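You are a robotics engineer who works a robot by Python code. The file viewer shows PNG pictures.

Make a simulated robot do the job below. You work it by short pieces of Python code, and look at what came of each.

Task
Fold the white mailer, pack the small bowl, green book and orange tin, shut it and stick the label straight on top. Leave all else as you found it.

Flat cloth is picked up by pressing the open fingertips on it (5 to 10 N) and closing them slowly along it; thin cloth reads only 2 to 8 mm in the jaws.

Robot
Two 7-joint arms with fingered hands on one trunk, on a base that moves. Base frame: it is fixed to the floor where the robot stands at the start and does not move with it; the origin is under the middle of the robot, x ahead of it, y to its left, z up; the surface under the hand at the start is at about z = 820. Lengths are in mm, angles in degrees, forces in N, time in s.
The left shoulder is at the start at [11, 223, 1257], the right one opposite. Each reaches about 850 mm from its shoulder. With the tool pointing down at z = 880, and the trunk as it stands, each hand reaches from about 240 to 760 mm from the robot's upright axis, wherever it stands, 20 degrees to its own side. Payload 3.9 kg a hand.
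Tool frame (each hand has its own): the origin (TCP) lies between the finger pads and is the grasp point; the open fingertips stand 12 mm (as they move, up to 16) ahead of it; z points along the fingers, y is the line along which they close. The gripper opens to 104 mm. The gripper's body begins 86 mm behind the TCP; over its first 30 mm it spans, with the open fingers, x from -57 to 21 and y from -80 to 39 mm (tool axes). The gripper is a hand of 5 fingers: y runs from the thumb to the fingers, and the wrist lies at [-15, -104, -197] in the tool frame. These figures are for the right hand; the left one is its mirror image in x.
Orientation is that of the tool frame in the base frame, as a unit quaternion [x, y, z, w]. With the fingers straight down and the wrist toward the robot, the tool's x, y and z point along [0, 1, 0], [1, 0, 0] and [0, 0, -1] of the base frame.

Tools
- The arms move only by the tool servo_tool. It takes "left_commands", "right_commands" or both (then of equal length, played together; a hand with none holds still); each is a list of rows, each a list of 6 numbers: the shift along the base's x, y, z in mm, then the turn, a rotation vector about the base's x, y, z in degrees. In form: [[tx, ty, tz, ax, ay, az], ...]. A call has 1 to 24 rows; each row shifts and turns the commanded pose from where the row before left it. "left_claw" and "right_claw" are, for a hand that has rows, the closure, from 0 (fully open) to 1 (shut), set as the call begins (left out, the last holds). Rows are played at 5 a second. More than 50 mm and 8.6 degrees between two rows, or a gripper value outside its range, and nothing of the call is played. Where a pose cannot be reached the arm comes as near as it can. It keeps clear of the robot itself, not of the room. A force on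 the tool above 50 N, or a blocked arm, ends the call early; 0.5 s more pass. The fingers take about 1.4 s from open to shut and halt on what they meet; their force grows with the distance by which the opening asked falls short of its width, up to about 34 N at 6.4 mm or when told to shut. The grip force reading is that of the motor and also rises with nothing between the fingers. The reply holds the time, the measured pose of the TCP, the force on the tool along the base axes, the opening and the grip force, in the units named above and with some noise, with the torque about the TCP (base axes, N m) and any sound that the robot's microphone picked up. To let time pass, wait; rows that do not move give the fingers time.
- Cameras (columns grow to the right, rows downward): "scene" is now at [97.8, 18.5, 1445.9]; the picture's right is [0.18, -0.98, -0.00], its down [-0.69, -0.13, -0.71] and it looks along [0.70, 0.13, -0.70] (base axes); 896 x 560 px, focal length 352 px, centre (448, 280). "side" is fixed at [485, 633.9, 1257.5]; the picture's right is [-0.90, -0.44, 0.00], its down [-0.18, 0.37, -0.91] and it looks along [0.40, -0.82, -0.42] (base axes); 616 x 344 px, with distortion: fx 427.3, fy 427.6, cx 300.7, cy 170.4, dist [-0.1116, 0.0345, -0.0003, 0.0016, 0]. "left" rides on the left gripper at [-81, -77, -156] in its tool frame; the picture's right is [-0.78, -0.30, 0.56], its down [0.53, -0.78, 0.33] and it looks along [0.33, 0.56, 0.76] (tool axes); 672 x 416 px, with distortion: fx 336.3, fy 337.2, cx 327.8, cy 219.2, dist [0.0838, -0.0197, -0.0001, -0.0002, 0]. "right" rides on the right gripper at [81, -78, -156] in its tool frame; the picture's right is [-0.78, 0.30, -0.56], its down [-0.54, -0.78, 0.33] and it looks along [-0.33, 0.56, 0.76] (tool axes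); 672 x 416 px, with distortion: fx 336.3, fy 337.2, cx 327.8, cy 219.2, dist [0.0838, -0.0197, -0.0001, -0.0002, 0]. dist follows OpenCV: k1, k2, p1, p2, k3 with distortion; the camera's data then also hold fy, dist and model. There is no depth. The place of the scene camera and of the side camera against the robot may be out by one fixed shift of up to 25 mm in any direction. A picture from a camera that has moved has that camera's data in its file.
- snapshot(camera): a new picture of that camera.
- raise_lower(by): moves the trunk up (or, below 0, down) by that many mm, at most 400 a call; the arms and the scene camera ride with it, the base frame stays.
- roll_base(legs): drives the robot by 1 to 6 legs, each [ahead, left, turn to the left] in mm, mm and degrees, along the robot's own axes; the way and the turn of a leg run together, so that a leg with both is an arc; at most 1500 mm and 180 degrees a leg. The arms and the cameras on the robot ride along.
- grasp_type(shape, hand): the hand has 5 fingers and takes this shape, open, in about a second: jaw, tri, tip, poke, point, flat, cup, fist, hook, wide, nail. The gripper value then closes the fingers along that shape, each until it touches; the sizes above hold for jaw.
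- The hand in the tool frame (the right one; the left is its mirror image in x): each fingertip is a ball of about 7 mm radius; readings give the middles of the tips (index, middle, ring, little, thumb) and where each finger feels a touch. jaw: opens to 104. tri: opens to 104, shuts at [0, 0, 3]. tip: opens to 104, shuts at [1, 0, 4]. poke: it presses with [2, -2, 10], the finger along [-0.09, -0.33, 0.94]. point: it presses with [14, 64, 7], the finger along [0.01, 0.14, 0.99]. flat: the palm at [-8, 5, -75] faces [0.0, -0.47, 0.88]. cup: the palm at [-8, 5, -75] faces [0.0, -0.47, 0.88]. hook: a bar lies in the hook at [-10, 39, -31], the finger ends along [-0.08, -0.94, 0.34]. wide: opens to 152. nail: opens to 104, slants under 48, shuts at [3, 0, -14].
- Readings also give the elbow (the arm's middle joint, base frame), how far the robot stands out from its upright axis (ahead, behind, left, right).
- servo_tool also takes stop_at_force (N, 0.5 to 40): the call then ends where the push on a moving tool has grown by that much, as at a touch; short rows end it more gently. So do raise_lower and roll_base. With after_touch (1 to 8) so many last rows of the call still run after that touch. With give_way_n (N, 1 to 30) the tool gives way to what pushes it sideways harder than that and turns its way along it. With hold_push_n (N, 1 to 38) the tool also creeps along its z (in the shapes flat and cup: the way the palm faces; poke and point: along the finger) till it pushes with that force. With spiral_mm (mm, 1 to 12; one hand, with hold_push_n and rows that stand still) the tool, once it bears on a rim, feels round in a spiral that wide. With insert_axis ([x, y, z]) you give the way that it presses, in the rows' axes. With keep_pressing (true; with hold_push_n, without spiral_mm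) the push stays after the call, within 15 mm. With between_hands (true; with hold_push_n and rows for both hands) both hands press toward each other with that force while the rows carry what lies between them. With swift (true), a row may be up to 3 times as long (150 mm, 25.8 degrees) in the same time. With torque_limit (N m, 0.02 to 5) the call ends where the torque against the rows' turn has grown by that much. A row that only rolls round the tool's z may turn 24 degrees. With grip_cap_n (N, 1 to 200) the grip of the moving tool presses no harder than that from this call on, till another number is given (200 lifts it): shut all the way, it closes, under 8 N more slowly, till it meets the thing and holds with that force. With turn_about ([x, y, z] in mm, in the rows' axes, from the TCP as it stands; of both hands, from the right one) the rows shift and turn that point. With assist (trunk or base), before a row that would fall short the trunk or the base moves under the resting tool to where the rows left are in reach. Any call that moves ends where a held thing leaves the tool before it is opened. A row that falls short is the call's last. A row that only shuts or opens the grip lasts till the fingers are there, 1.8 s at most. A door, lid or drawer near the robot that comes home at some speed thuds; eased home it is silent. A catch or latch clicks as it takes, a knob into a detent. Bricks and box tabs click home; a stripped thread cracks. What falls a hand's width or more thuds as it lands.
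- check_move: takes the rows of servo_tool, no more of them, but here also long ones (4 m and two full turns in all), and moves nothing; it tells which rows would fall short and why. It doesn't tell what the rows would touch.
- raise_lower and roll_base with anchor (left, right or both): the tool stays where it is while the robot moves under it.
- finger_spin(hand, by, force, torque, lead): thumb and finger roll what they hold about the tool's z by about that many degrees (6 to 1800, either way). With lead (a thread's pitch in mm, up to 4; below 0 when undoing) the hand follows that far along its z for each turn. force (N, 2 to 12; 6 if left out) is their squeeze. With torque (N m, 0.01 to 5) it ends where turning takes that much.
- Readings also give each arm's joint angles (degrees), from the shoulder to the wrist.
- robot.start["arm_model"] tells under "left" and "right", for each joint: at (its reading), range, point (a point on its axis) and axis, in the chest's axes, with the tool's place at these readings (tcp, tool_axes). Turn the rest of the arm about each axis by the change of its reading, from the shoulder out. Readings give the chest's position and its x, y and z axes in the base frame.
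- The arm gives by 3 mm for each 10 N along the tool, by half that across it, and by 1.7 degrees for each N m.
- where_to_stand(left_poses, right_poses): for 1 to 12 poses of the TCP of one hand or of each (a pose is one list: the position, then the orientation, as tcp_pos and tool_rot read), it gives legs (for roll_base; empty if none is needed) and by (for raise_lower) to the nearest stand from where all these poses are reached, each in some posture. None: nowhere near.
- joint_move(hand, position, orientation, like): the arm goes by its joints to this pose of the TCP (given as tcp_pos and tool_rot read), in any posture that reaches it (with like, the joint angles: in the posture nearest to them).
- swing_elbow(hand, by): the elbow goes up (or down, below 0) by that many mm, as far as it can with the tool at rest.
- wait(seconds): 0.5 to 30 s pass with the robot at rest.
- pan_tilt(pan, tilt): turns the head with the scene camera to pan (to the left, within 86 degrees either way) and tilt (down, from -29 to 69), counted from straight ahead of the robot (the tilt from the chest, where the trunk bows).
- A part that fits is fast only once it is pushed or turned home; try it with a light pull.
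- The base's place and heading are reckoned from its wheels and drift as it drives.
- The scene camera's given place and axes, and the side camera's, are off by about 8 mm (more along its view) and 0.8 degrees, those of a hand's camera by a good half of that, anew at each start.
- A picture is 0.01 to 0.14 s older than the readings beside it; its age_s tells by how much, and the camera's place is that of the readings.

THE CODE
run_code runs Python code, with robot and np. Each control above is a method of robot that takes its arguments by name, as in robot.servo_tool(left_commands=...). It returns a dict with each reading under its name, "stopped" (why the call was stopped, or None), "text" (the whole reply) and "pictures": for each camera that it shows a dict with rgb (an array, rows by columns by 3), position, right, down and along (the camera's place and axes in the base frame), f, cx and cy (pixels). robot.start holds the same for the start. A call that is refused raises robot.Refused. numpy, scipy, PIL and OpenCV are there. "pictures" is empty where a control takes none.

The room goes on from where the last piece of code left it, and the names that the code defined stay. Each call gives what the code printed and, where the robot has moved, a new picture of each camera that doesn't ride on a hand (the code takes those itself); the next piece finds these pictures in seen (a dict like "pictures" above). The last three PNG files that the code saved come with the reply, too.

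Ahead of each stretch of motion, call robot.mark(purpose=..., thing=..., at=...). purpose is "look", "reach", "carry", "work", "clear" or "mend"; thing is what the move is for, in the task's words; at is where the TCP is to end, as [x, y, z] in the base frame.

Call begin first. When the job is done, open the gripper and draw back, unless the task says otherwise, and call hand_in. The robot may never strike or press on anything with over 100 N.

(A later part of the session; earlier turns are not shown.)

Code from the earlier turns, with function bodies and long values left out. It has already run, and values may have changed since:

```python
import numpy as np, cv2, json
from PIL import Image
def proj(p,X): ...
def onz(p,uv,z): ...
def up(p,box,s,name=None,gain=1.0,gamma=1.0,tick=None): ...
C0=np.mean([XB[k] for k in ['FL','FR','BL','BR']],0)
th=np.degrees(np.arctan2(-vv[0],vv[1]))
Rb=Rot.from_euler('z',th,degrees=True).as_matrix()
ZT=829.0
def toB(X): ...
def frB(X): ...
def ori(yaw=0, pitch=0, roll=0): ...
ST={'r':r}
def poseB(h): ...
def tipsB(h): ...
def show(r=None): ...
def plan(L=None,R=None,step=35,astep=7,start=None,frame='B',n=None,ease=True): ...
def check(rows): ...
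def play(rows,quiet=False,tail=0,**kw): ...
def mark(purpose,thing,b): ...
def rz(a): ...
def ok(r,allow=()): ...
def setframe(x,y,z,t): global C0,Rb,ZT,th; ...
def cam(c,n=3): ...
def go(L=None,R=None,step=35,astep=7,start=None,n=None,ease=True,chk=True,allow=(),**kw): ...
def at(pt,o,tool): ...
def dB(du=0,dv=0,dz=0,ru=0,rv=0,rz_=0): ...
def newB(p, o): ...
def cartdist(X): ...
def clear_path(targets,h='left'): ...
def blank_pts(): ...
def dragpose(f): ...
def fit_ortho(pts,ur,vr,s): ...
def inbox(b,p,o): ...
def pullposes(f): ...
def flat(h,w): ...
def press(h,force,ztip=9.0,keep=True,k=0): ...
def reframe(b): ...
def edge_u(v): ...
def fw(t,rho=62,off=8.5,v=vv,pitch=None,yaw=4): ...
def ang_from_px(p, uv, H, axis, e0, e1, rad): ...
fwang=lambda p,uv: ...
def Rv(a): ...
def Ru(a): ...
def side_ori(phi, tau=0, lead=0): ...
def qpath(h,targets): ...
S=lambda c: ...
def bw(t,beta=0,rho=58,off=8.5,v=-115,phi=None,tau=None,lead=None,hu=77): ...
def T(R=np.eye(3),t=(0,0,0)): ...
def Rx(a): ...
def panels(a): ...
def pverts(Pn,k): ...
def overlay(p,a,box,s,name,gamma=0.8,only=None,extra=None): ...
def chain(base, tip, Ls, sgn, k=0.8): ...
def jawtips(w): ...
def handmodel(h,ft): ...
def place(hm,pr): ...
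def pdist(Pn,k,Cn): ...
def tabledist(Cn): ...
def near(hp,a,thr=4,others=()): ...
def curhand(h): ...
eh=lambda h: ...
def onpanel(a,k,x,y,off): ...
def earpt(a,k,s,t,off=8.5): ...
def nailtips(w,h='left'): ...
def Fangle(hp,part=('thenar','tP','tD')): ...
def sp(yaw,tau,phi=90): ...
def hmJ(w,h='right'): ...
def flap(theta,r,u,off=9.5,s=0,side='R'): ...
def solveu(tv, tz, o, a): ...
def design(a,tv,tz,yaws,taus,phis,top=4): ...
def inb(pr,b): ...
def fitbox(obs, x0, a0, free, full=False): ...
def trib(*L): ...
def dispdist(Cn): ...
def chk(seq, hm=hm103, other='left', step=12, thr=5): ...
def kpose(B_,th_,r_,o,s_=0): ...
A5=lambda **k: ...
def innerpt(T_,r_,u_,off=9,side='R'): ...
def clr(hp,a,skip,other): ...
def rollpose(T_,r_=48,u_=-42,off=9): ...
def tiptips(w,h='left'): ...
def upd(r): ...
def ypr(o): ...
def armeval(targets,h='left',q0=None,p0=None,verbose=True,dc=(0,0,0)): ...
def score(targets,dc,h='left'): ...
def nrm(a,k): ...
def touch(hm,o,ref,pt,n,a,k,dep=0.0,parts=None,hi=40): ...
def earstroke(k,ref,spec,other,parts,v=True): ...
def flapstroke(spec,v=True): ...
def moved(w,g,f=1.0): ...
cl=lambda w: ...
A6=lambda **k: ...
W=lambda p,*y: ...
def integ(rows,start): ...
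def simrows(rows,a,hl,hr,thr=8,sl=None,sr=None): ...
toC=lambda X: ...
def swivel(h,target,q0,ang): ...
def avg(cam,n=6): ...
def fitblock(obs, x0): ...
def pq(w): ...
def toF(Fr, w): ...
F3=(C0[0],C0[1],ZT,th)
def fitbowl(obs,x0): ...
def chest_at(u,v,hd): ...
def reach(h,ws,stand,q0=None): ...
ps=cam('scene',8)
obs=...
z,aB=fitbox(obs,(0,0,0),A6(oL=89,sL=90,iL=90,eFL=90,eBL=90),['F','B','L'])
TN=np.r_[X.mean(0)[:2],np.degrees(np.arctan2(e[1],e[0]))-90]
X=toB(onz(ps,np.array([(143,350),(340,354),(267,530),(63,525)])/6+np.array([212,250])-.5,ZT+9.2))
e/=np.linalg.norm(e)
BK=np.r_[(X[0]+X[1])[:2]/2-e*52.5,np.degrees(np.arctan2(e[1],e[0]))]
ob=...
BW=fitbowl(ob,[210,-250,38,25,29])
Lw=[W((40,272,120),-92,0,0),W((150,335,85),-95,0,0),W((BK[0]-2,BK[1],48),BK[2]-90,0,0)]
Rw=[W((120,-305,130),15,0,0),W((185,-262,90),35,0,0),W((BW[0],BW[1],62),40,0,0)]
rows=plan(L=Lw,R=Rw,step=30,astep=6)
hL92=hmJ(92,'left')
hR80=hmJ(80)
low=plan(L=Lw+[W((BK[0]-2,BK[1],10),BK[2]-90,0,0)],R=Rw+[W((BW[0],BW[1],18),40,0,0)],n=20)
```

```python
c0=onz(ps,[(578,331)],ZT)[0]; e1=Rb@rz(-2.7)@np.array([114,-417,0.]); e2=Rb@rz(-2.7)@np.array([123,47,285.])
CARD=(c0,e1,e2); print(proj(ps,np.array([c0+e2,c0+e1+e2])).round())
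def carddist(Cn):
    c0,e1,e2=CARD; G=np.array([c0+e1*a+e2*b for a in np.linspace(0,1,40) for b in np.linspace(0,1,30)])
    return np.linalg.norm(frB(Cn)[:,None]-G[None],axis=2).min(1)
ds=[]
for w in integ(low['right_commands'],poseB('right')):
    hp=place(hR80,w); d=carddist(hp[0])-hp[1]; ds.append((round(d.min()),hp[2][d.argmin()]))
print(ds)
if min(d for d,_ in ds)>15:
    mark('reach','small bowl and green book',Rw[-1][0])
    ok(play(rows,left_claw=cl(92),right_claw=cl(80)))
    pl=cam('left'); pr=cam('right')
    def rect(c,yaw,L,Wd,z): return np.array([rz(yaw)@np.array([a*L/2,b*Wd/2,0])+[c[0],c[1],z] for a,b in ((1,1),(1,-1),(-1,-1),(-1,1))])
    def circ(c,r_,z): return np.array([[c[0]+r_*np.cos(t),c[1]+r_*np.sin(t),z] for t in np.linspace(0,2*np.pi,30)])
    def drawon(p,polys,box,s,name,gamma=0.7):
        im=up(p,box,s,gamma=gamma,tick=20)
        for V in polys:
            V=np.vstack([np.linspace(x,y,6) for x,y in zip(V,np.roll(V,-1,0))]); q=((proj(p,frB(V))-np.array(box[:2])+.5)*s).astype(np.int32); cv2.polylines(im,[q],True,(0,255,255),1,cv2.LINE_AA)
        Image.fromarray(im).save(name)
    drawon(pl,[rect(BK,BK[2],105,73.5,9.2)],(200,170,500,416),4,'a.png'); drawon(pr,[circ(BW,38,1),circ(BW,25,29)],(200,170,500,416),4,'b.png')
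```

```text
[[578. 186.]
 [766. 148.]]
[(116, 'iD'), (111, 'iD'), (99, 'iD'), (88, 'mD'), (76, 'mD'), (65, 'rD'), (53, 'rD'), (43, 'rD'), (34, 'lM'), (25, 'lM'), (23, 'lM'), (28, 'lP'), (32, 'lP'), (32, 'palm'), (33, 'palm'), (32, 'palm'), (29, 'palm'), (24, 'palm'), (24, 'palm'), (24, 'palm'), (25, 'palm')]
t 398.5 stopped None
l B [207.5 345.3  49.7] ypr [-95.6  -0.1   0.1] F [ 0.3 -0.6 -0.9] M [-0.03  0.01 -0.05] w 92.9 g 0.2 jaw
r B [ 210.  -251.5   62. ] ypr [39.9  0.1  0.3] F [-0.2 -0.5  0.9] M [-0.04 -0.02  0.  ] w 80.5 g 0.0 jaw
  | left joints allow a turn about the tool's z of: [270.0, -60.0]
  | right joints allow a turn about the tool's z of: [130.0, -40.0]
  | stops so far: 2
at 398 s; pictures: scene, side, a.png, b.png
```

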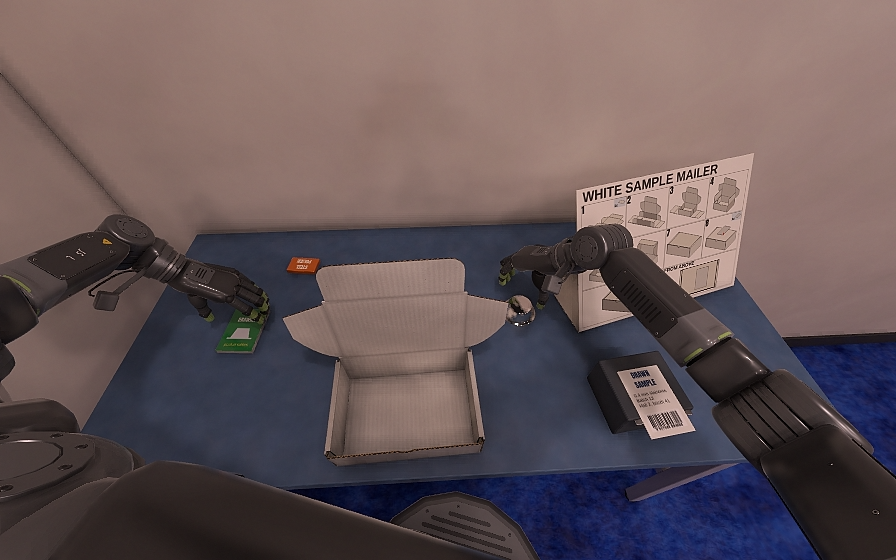

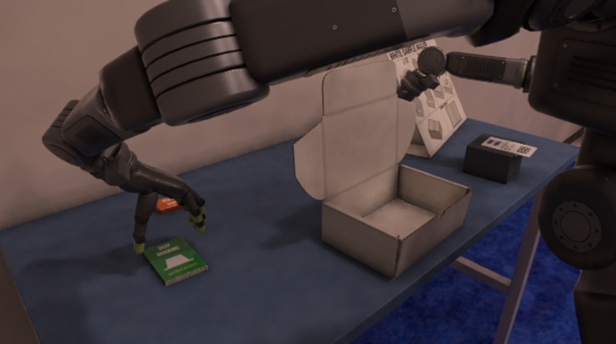

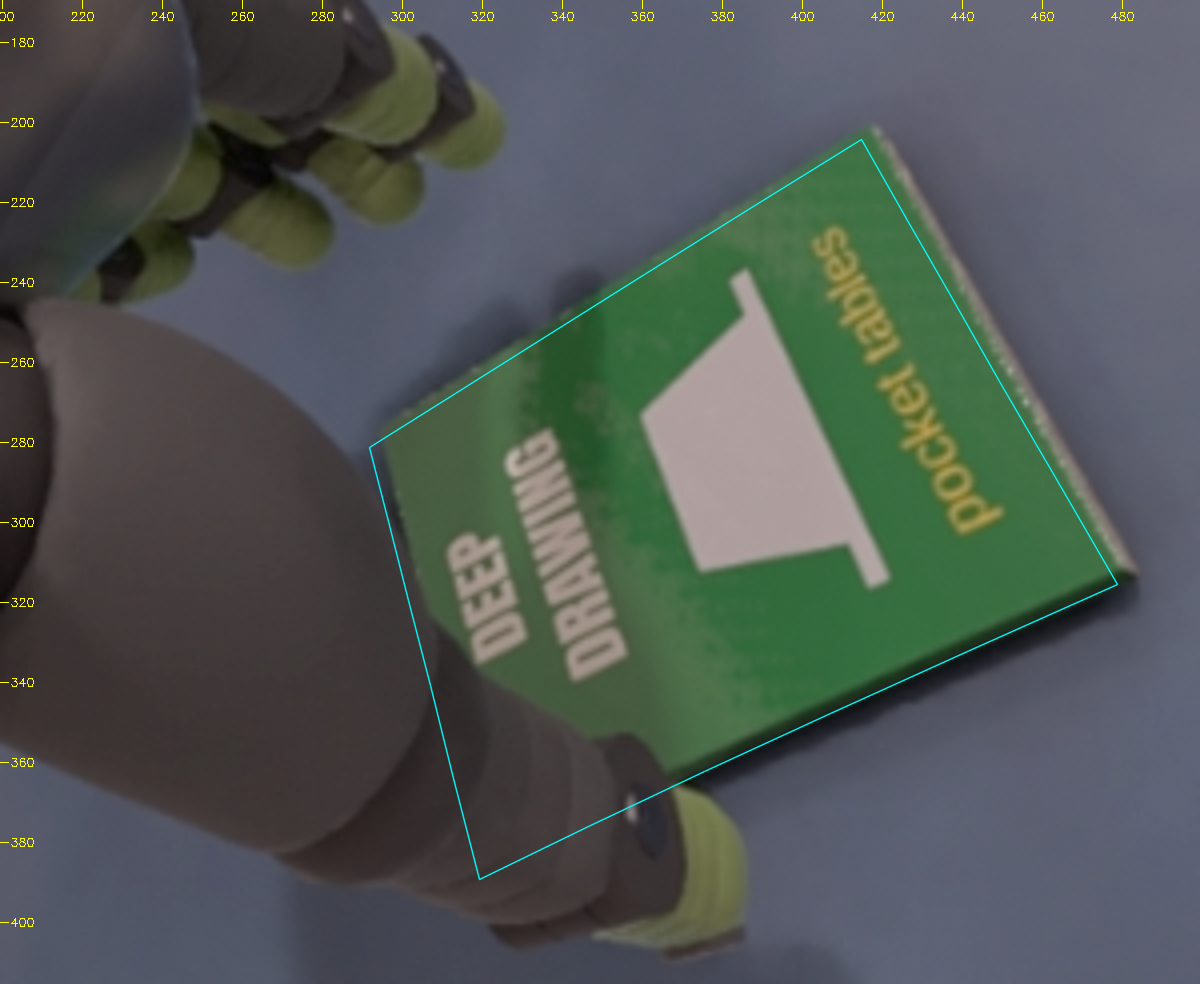

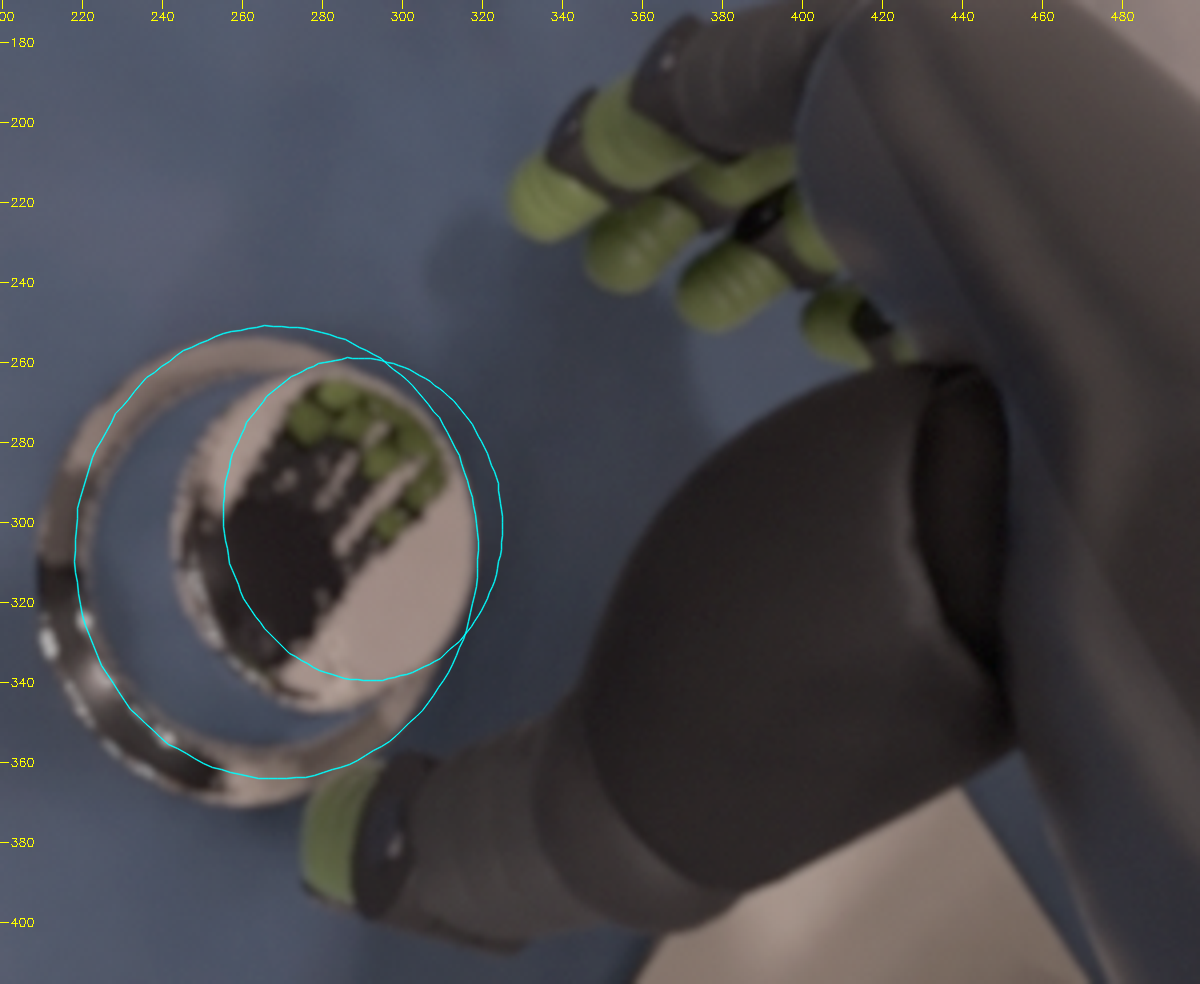

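```python
ob=[(pr,(200,170),4,[(38,570),(75,440),(150,370),(250,335),(90,730),(170,790),(250,808),(350,770)],[(172,540),(215,430),(320,375),(430,430),(475,540),(430,660),(320,712),(220,640)])]
BW=fitbowl(ob,BW)
X=toB(onz(pl,np.array([(378,435),(872,127),(1117,565)])/4+np.array([200,170])-.5,ZT+9.2)); print(X.round(1))
e=X[0]-X[1]; BK=np.r_[((X[0]+X[2])/2)[:2],np.degrees(np.arctan2(e[1],e[0]))]; print(BK.round(1),np.linalg.norm(e).round(1),np.linalg.norm(X[1]-X[2]).round(1))
oR=ori(40,0,0); oL=ori(BK[2]-90,0,0)
gR=(np.r_[BW[:2],19]-oR@np.array([-2,0,0]),oR); gL=(np.r_[BK[:2],12.5]-oL@np.array([2.5,0,0]),oL)
mark('reach','small bowl and green book',gR[0])
go(L=[(gL[0]+[0,0,18],oL),gL],R=[(gR[0]+[0,0,25],oR),gR],step=12)
print(tipsB('left').round(1)); print(tipsB('right').round(1))
```

```text
[ 200.6 -250.7   38.2   25.4   26.6] rms 0.54
[[253.4 304.3   9.2]
 [149.2 315.8   9.2]
 [158.  387.5   9.2]]
[205.7 345.9  -6.3] 104.8 72.3
t 399.8 stopped None
l B [200.6 347.4  13.1] ypr [-96.6  -0.1  -0.1] F [ 0.8 -0.2 -0.4] M [-0.01 -0.    0.  ] w 92.9 g 0.1 jaw
r B [ 198.1 -251.    19. ] ypr [40.  -0.1 -0.3] F [-0.6 -0.6 -0.1] M [-0.    0.01 -0.01] w 80.5 g 0.0 jaw
  | left joints allow a turn about the tool's z of: [270.0, -60.0]
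  | right joints allow a turn about the tool's z of: [120.0, -40.0]
  | stops so far: 2
[[188.8 295.5   8.9]
 [205.3 293.1   8.9]
 [222.1 291.4  13.1]
 [237.7 290.6  28.5]
 [206.7 400.5  10.8]]
[[ 230.2 -216.8   14.8]
 [ 241.  -228.6   14.7]
 [ 252.9 -240.7   19. ]
 [ 260.2 -253.8   33.2]
 [ 161.3 -281.5   15.8]]
at 400 s; pictures: scene, side
```

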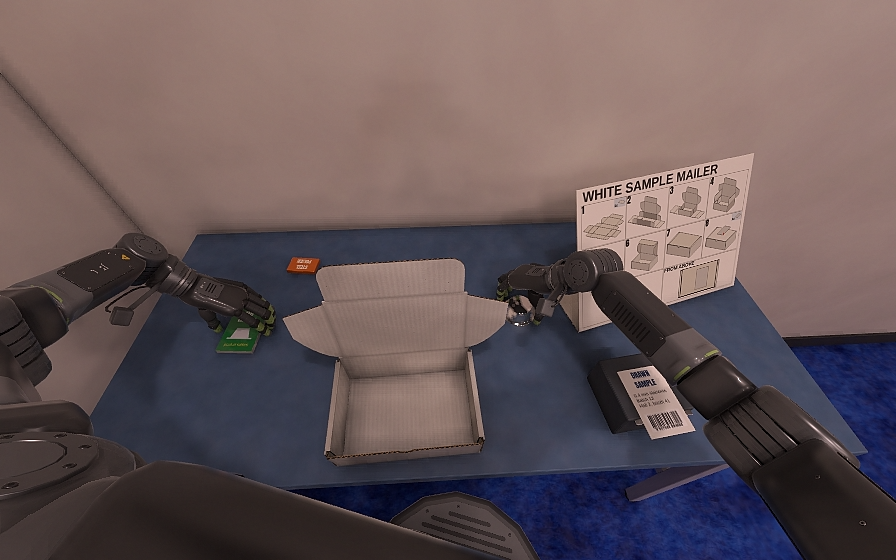

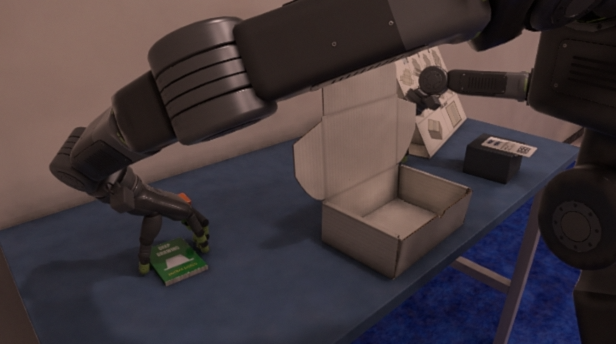

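```python
ok(play({'left_commands':[dB(0.8,-0.5,-1),dB()]},hold_push_n=3)); print(tipsB('left').round(1))
ok(play({'left_commands':[dB()],'right_commands':[dB()]},left_claw=1.0,right_claw=1.0,grip_cap_n=10))
print(tipsB('left').round(1)); print(tipsB('right').round(1))
pl=cam('left'); pr=cam('right')
drawon(pl,[rect(BK,BK[2],105,73.5,9.2)],(200,170,500,416),4,'a.png'); drawon(pr,[circ(BW,38,1),circ(BW,25,27)],(200,170,500,416),4,'b.png')
```

```text
t 400.6 stopped None
l B [202.2 345.5  10.6] ypr [-96.6   0.2  -0.1] F [-1.2  1.3  3.7] M [-0.23  0.01 -0.03] w 92.8 g 0.0 jaw
r B [ 198.  -251.2   19.3] ypr [40.   0.  -0.4] F [-0.2  0.3  0.1] M [ 0.   -0.01  0.02] w 80.5 g 0.2 jaw
  | left_touch: [-, [9.8, 55.2, 11.4], -, -, -]
  | left joints allow a turn about the tool's z of: [270.0, -60.0]
  | stops so far: 2
[[190.4 293.6   6.7]
 [206.9 291.2   6.7]
 [223.6 289.5  10.9]
 [239.3 288.8  26.4]
 [208.2 398.6   8. ]]
t 402.3 stopped None
l B [203.2 344.6  12.2] ypr [-96.6   0.2  -0.1] F [-0.1 -1.2  3.9] M [-0.2  -0.03  0.  ] w 73.3 g 4.2 jaw
r B [ 198.2 -251.1   19.5] ypr [40.   0.  -0.4] F [-0.  -0.6  1.7] M [ 0.03 -0.01 -0.01] w 49.0 g 10.3 jaw
  | left_mean force: [-0.51, -0.66, 3.57]
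  | left_touch: [-, [8.6, 40.6, 9.4], -, -, [-0.3, -37.8, 3.0]]
  | right_mean force: [0.14, 0.05, 0.17]
  | right_touch: [[3.5, 27.0, 5.9], [-9.5, 26.7, 5.9], -, -, [-0.5, -26.9, 4.2]]
  | left joints allow a turn about the tool's z of: [270.0, -60.0]
  | right joints allow a turn about the tool's z of: [120.0, -40.0]
  | stops so far: 2
[[192.5 301.8   8.8]
 [209.7 302.    8.6]
 [226.5 300.2  12.1]
 [241.2 296.3  24. ]
 [208.8 389.8   9.2]]
[[ 219.  -226.4   15.3]
 [ 230.5 -238.9   16.1]
 [ 236.5 -253.9   19.7]
 [ 247.7 -266.8   31.6]
 [ 172.8 -272.4   16.1]]
at 402 s; pictures: scene, side, a.png, b.png
```

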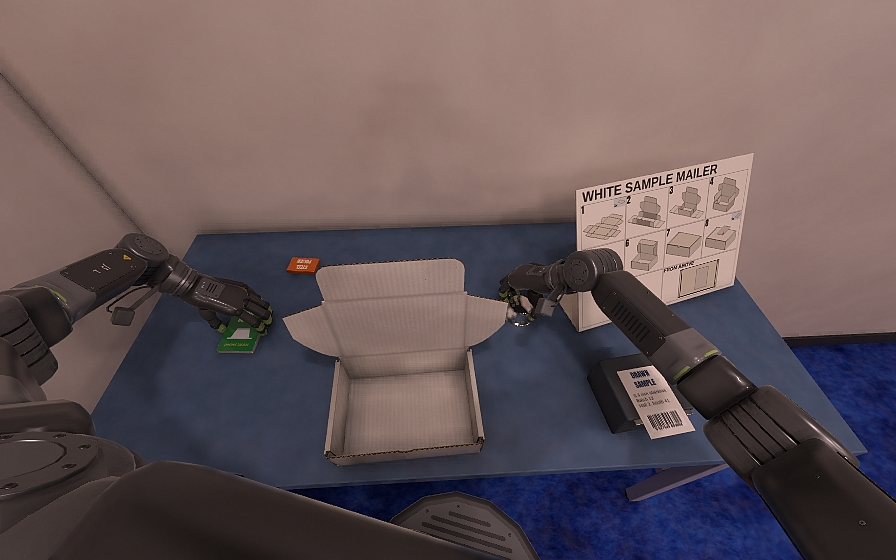

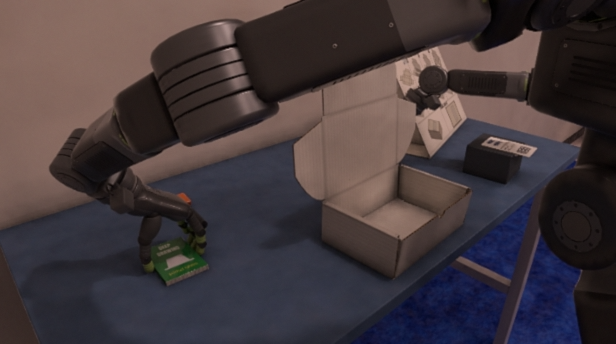

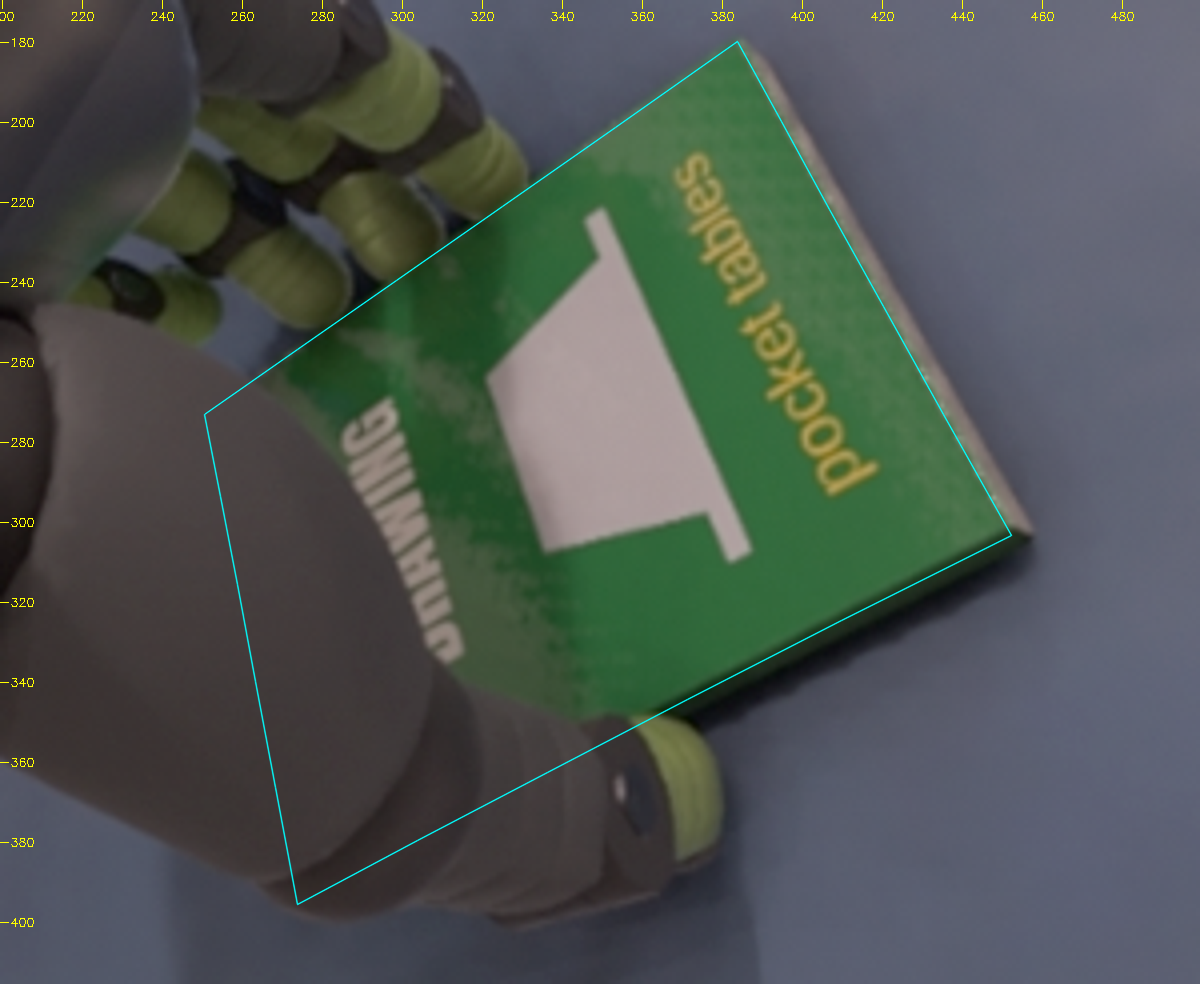

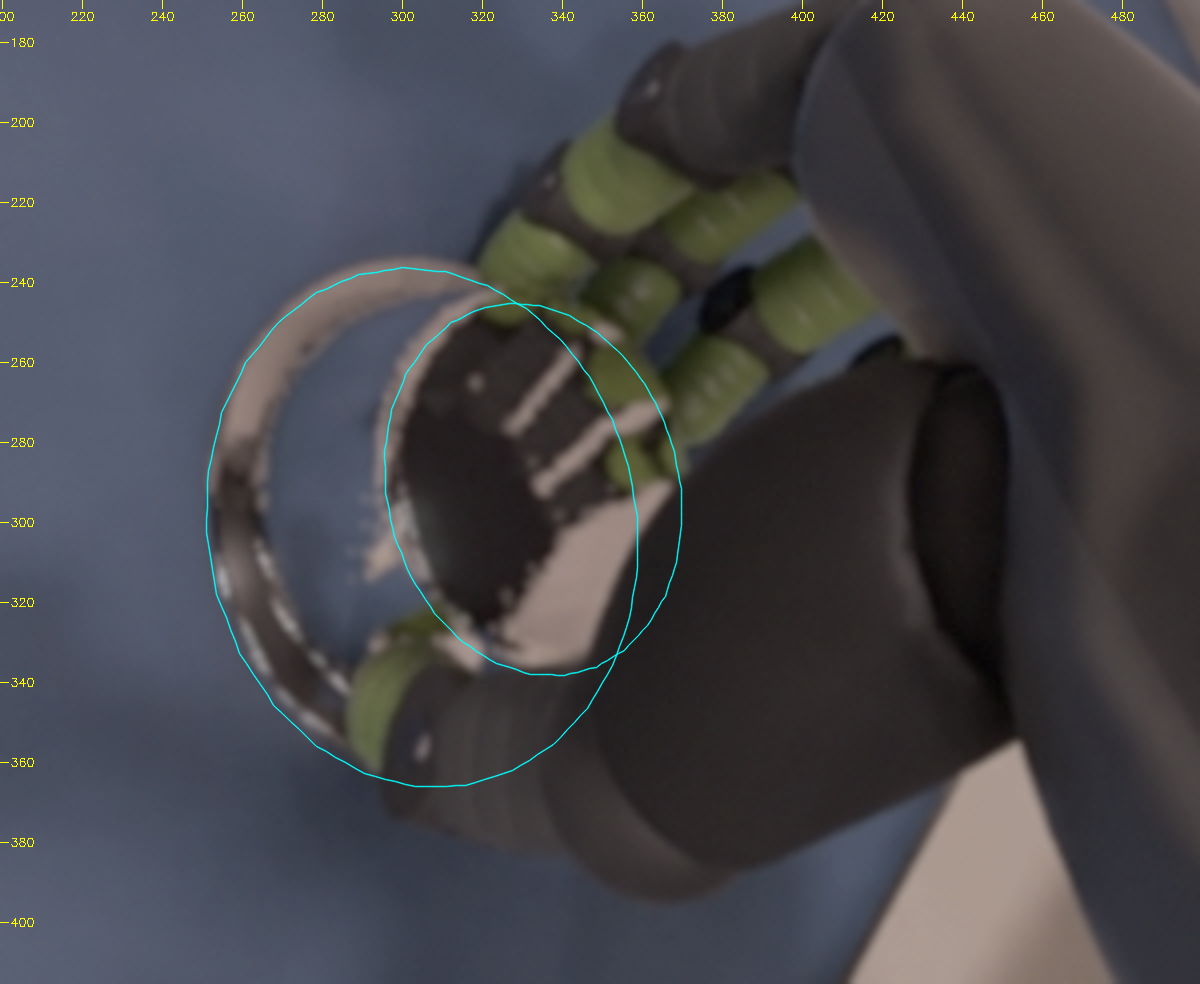

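```python
pR=poseB('right'); pL=poseB('left')
bowlT=pR[1].T@(np.r_[BW[:2]+[0.5,0.5],0]-pR[0]); bookT=pL[1].T@(np.r_[BK[0],BK[1]-1,0]-pL[0]); print(bowlT.round(1),bookT.round(1))
oP=ori(27,0,0); PR=at((-2,-68,2.5),oP,bowlT); print(PR[0].round(1),near(place(hmJ(64),PR),aB,thr=10))
oB=ori(-90,0,0); PL=at((0,34,2.5),oB,bookT); print(PL[0].round(1),near(place(hmJ(86,'left'),PL),aB,thr=10))
Rw=[(pR[0]+[-5,-4,62],pR[1]),W((70,-262,112),37,0,0),W((0,-205,118),32,0,0),(PR[0]+[0,-10,96],oP),(PR[0]+[0,0,70],oP),(PR[0]+[0,0,25],oP),PR]
Lw=[(pL[0]+[-15,0,50],pL[1]),W((90,315,100),-94,0,0),W((0,240,116),-90,0,0)]
r0={'left_commands':[dB(0,0,6),dB(0,0,8),dB(0,0,8)],'right_commands':[dB(0,0,6),dB(0,0,8),dB(0,0,8)]}
st={'left':(pL[0]+[0,0,21],pL[1]),'right':(pR[0]+[0,0,22],pR[1])}
r1=plan(L=Lw,R=Rw,start=st,step=28,astep=6); print(len(r1['left_commands']))
simrows(r1,aB,hmJ(73,'left'),hmJ(49),thr=10,sl=st['left'],sr=st['right'])
print(min((carddist(place(hmJ(49),w)[0])-hmJ(49)[1]).min() for w in integ(r1['right_commands'],st['right'])).round())
mark('carry','small bowl',PR[0])
ok(play(r0))
pl=cam('left'); up(pl,(200,170,500,416),4,'a.png',gamma=0.7); print(ST['r'].get('left_touch'))
```

```text
[-1.   2.8 19.5] [ 2.5 -0.7 12.2]
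[ -5.  -68.4  22. ] base:{iD: 10, mD: 9, tD: 10} stripR:{thenar: 9} inR:{thenar: 9}
[-2.5 33.3 14.7] base:{iD: 3, mD: 2, rD: 6, tD: 3} table:mD 4
19
19 L [ -0. 240. 116.]  | R [ -5. -68.  22.] base:{iD: 9, mD: 9, tD: 9}
26.0
t 403.3 stopped None
l B [201.4 346.8  31.8] ypr [-96.6  -0.2  -0.2] F [ 0.2 -0.4 -0.7] M [ 0.01 -0.01  0.  ] w 68.8 g 9.9 jaw
r B [ 197.4 -249.    40.6] ypr [40.   0.  -0.4] F [-0.4 -1.3 -0.5] M [-0.03  0.01 -0.01] w 47.2 g 9.6 jaw
  | left_touch: [[-6.5, 35.7, 4.5], [10.9, 35.8, 3.8], [27.9, 36.0, 3.5], -, [-0.2, -37.4, 3.6]]
  | right_touch: [[4.2, 26.8, 5.1], [-10.2, 27.2, 4.9], -, -, [-0.9, -27.2, 3.5]]
  | left joints allow a turn about the tool's z of: [270.0, -60.0]
  | right joints allow a turn about the tool's z of: [120.0, -50.0]
  | stops so far: 2
[[-6.5, 35.7, 4.5], [10.9, 35.8, 3.8], [27.9, 36.0, 3.5], None, [-0.2, -37.4, 3.6]]
at 403 s; pictures: scene, side, a.png
```

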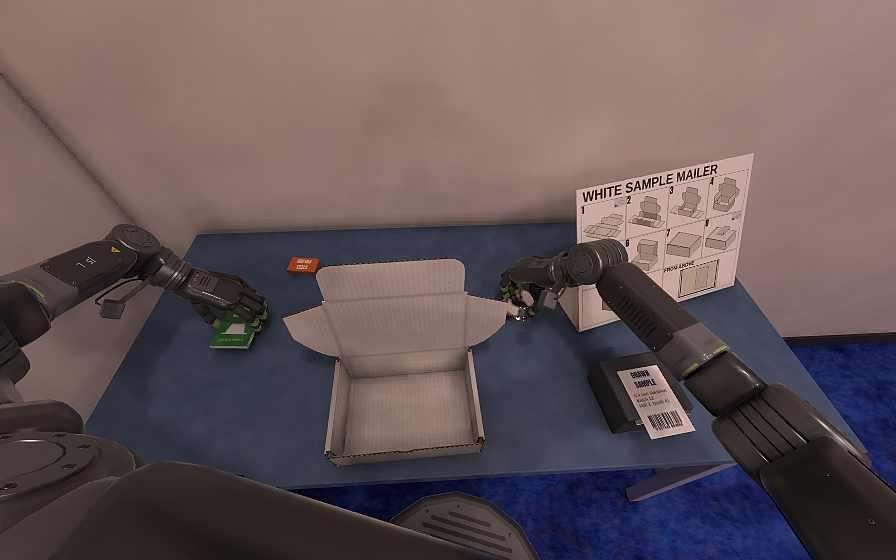

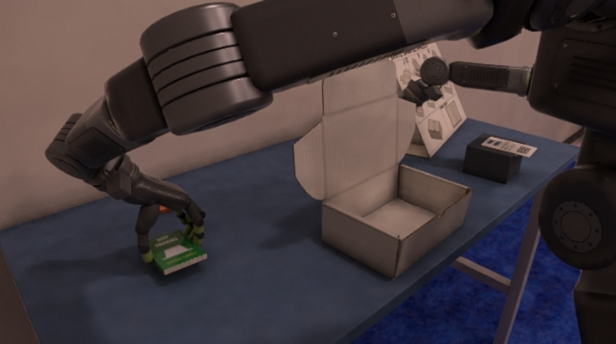

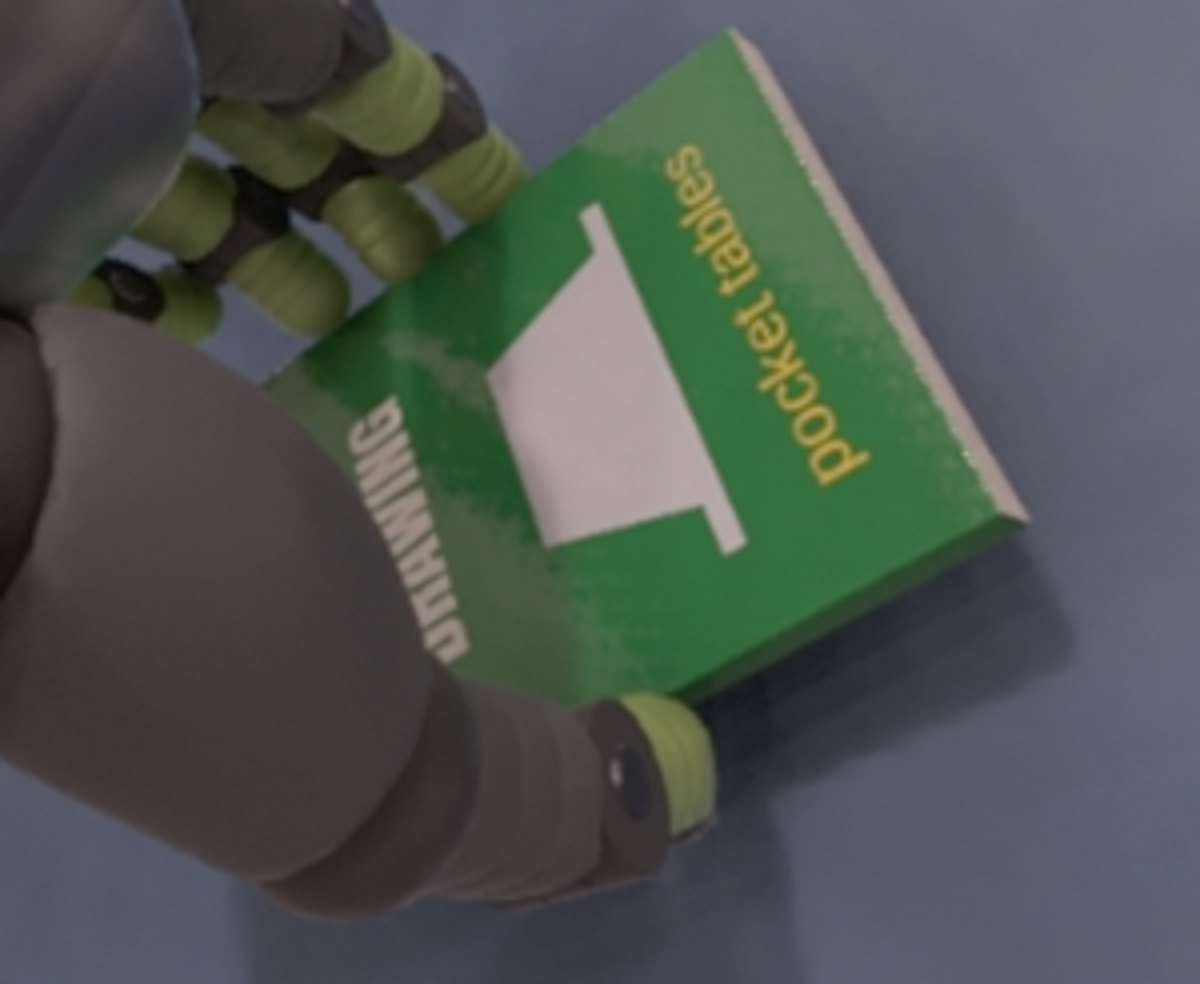

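```python
PR=at((-2,-66,2.5),oP,bowlT)
Rw=[(pR[0]+[-5,-4,62],pR[1]),W((70,-262,112),37,0,0),W((0,-205,118),32,0,0),(PR[0]+[0,-12,96],oP),(PR[0]+[0,0,84],oP)]
go(L=Lw,R=Rw,step=28,astep=6)
pr=cam('right'); overlay(pr,aB,(100,100,500,416),3,'a.png',gamma=0.7,only=['front','back','stripR','inR','base'])
ps=cam('scene'); overlay(ps,aB,(275,300,545,470),4.4,'b.png',only=['front','back','stripL','stripR','base'])
```

```text
t 407.7 stopped None
l B [  0.5 239.3 115.7] ypr [-90.1   0.5  -0.3] F [-0.5  0.  -1. ] M [-0.   -0.03  0.02] w 68.9 g 10.1 jaw
r B [ -5.1 -66.  106.5] ypr [27.2  0.2  0.1] F [-0.6  0.1 -0.4] M [-0.02  0.   -0.01] w 47.1 g 9.8 jaw
  | left_touch: [[-5.5, 36.0, 3.6], [9.6, 35.8, 3.8], [26.8, 36.5, 4.1], -, [-0.6, -38.0, 3.3]]
  | right_touch: [[4.2, 26.7, 4.9], [-8.8, 26.7, 4.5], -, -, [0.3, -27.4, 3.5]]
  | left joints allow a turn about the tool's z of: [190.0, -70.0]
  | right joints allow a turn about the tool's z of: [50.0, -220.0]
  | stops so far: 2
at 408 s; pictures: scene, side, a.png, b.png
```

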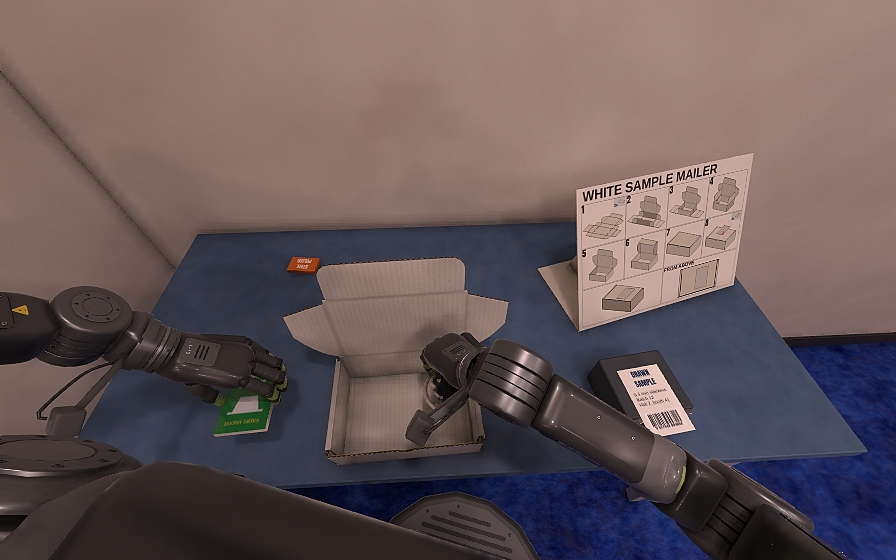

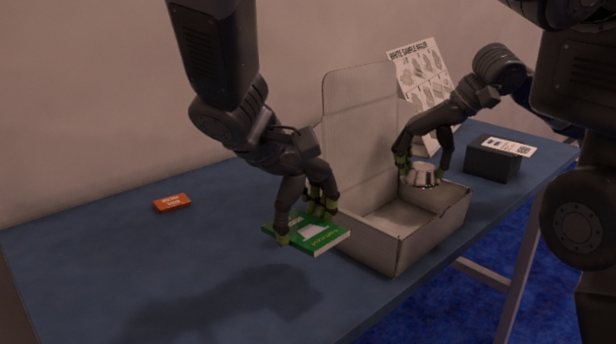

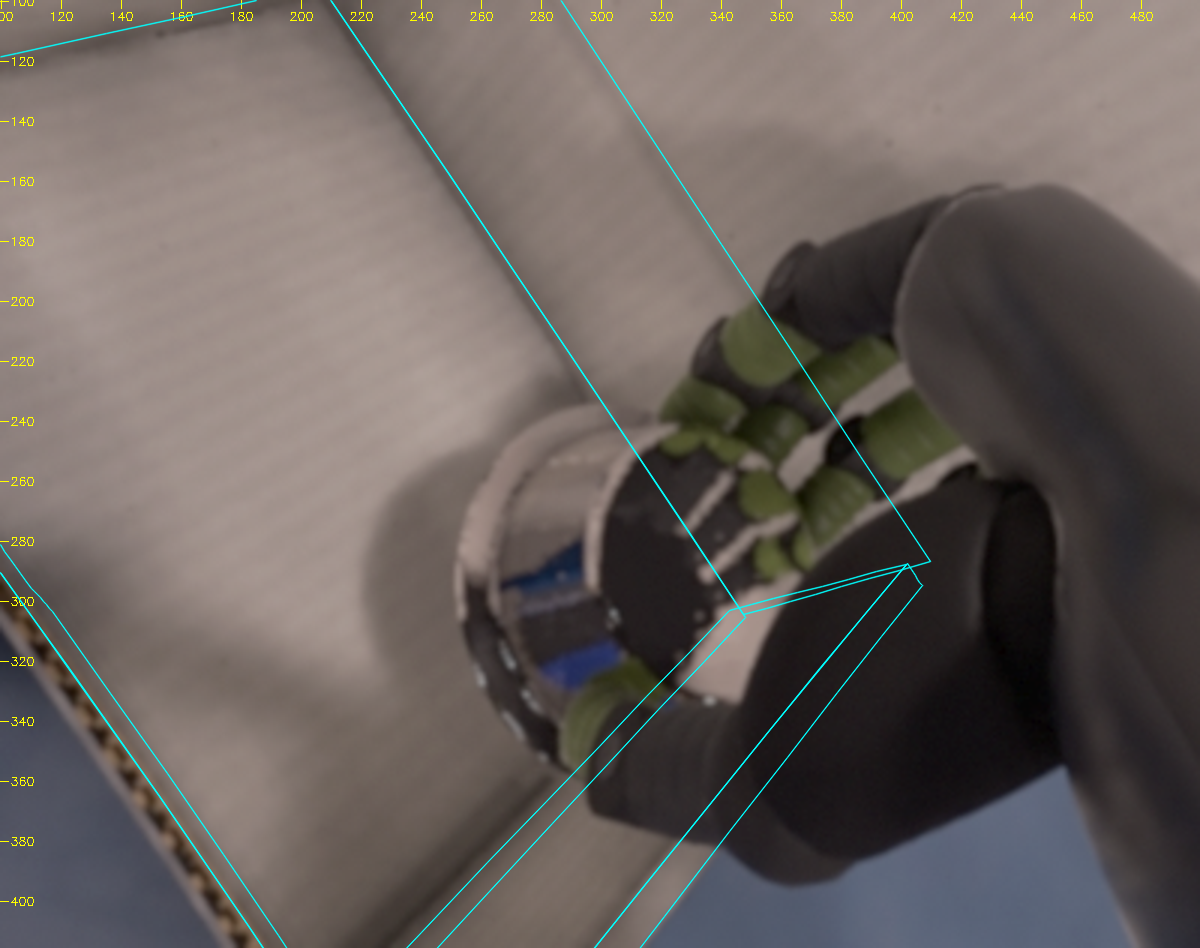

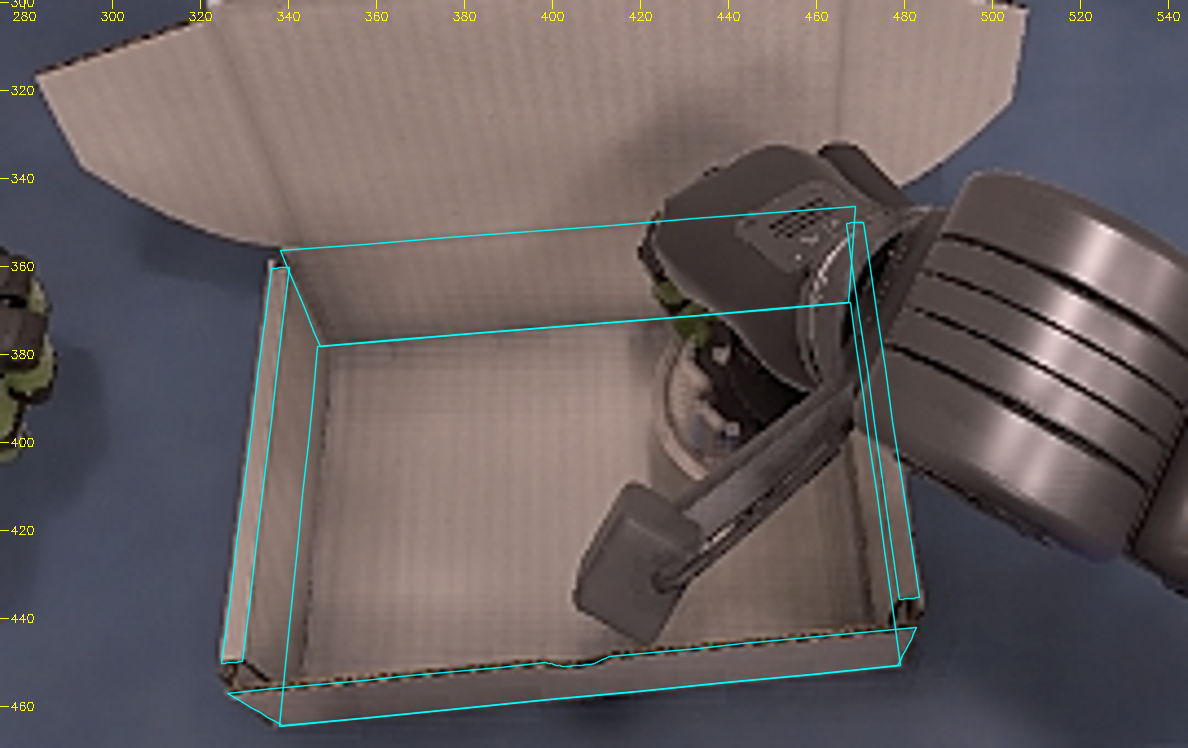

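```python
mark('carry','small bowl',PR[0])
go(R=[(PR[0]+[0,0,12],oP)],step=24)
ok(play({'right_commands':[dB(0,0,-6),dB(0,0,-4),dB(0,0,-3),dB(0,0,-1.5)]},stop_at_force=3),allow=('force',))
print(tipsB('right').round(1))
```

```text
t 409.1 stopped None
l B [  0.3 239.6 115.6] ypr [-90.1   0.5  -0.3] F [0.7 0.  0.1] M [-0.01  0.03 -0.01] w 69.0 g 10.2 jaw
r B [ -4.5 -66.6  33. ] ypr [27.1 -0.2  0.1] F [-0.8 -1.2 -1.3] M [ 0.02 -0.03  0.03] w 47.1 g 9.9 jaw
  | left_touch: [[-6.0, 35.8, 3.6], [10.2, 35.8, 4.6], [26.7, 36.6, 4.0], -, [0.6, -37.6, 4.0]]
  | right_touch: [[4.3, 27.0, 4.8], [-8.9, 26.8, 5.2], -, -, [0.4, -27.2, 3.8]]
  | right joints allow a turn about the tool's z of: [60.0, -220.0]
  | stops so far: 2
t 410.6 stopped stopped in row 4 (right hand): the force on the tool changed by as much as was asked; the commanded pose now lies on the row's line, as far along as the tool got
l B [  0.7 239.6 115.6] ypr [-90.1   0.5  -0.3] F [ 0.7  0.2 -0.6] M [-0.03 -0.01 -0.01] w 69.0 g 10.4 jaw
r B [ -5.5 -65.8  23.3] ypr [27.1 -0.2  0.1] F [-0.3  0.5  0.1] M [-0.01  0.01  0.01] w 47.4 g 10.1 jaw
  | left_touch: [[-6.2, 35.7, 3.7], [10.0, 36.1, 5.0], [27.5, 35.6, 4.2], -, [-0.4, -37.7, 2.5]]
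  | right_touch: [[3.2, 26.4, 5.0], [-9.6, 26.6, 4.6], -, -, [-0.2, -27.6, 3.6]]
  | right joints allow a turn about the tool's z of: [60.0, -210.0]
  | stops so far: 2
  | stopped in row 4 (right hand): the force on the tool changed by as much as was asked; the commanded pose now lies on the row's line, as far along as the tool got
[[ 19.5 -46.7  18.6]
 [ 26.2 -61.2  19.4]
 [ 29.  -78.2  22.5]
 [ 37.7 -91.4  33.9]
 [-34.3 -79.4  20.2]]
at 411 s; pictures: scene, side
```

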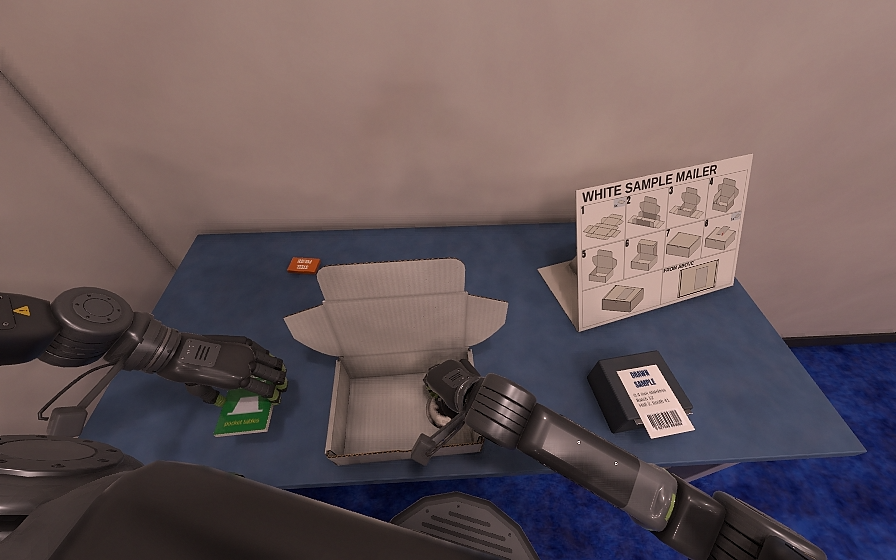

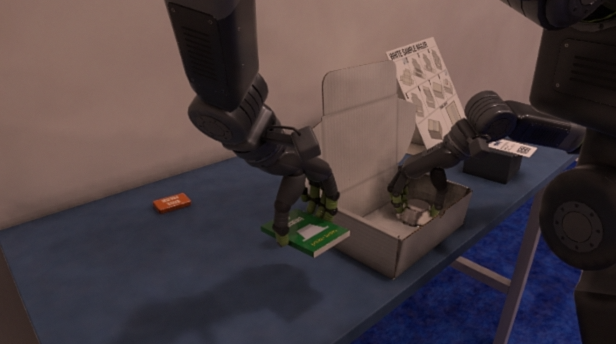

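```python
pR=poseB('right'); PL=at((0,36,2.5),oB,bookT)
r0={'left_commands':[dB()]*4,'right_commands':[dB(0,0,0),dB(0,0,1),dB(0,0,14),dB(0,0,32)]}
Rw=[(pR[0]+[0,-3,90],pR[1]),W((5,-150,140),22,3,10),W((25,-235,152),15,5,22)]
Lw=[W((-1,190,116),-90,0,0),(PL[0]+[0,25,100],oB),(PL[0]+[0,0,80],oB),(PL[0]+[0,0,12],oB)]
st={'right':(pR[0]+[0,0,47],pR[1])}
r1=plan(L=Lw,R=Rw,start=st,step=26,astep=6); rows={k:r0[k]+r1[k] for k in r0}; print(len(rows['left_commands']))
simrows(rows,aB,hmJ(73,'left'),hmJ(64),thr=8); check(rows)
```

```text
16
CHECK: every row is in reach
left fingertips at the last pose, as now bent (base frame): [[614.0, -36.0, 845.0], [629.0, -41.0, 845.0], [647.0, -46.0, 849.0], [660.0, -53.0, 861.0], [645.0, 42.0, 846.0]]
right fingertips at the last pose, as now bent (base frame): [[607.0, -261.0, 975.0], [607.0, -276.0, 969.0], [600.0, -293.0, 966.0], [601.0, -311.0, 972.0], [544.0, -263.0, 969.0]]
at 411 s; pictures: scene, side
```

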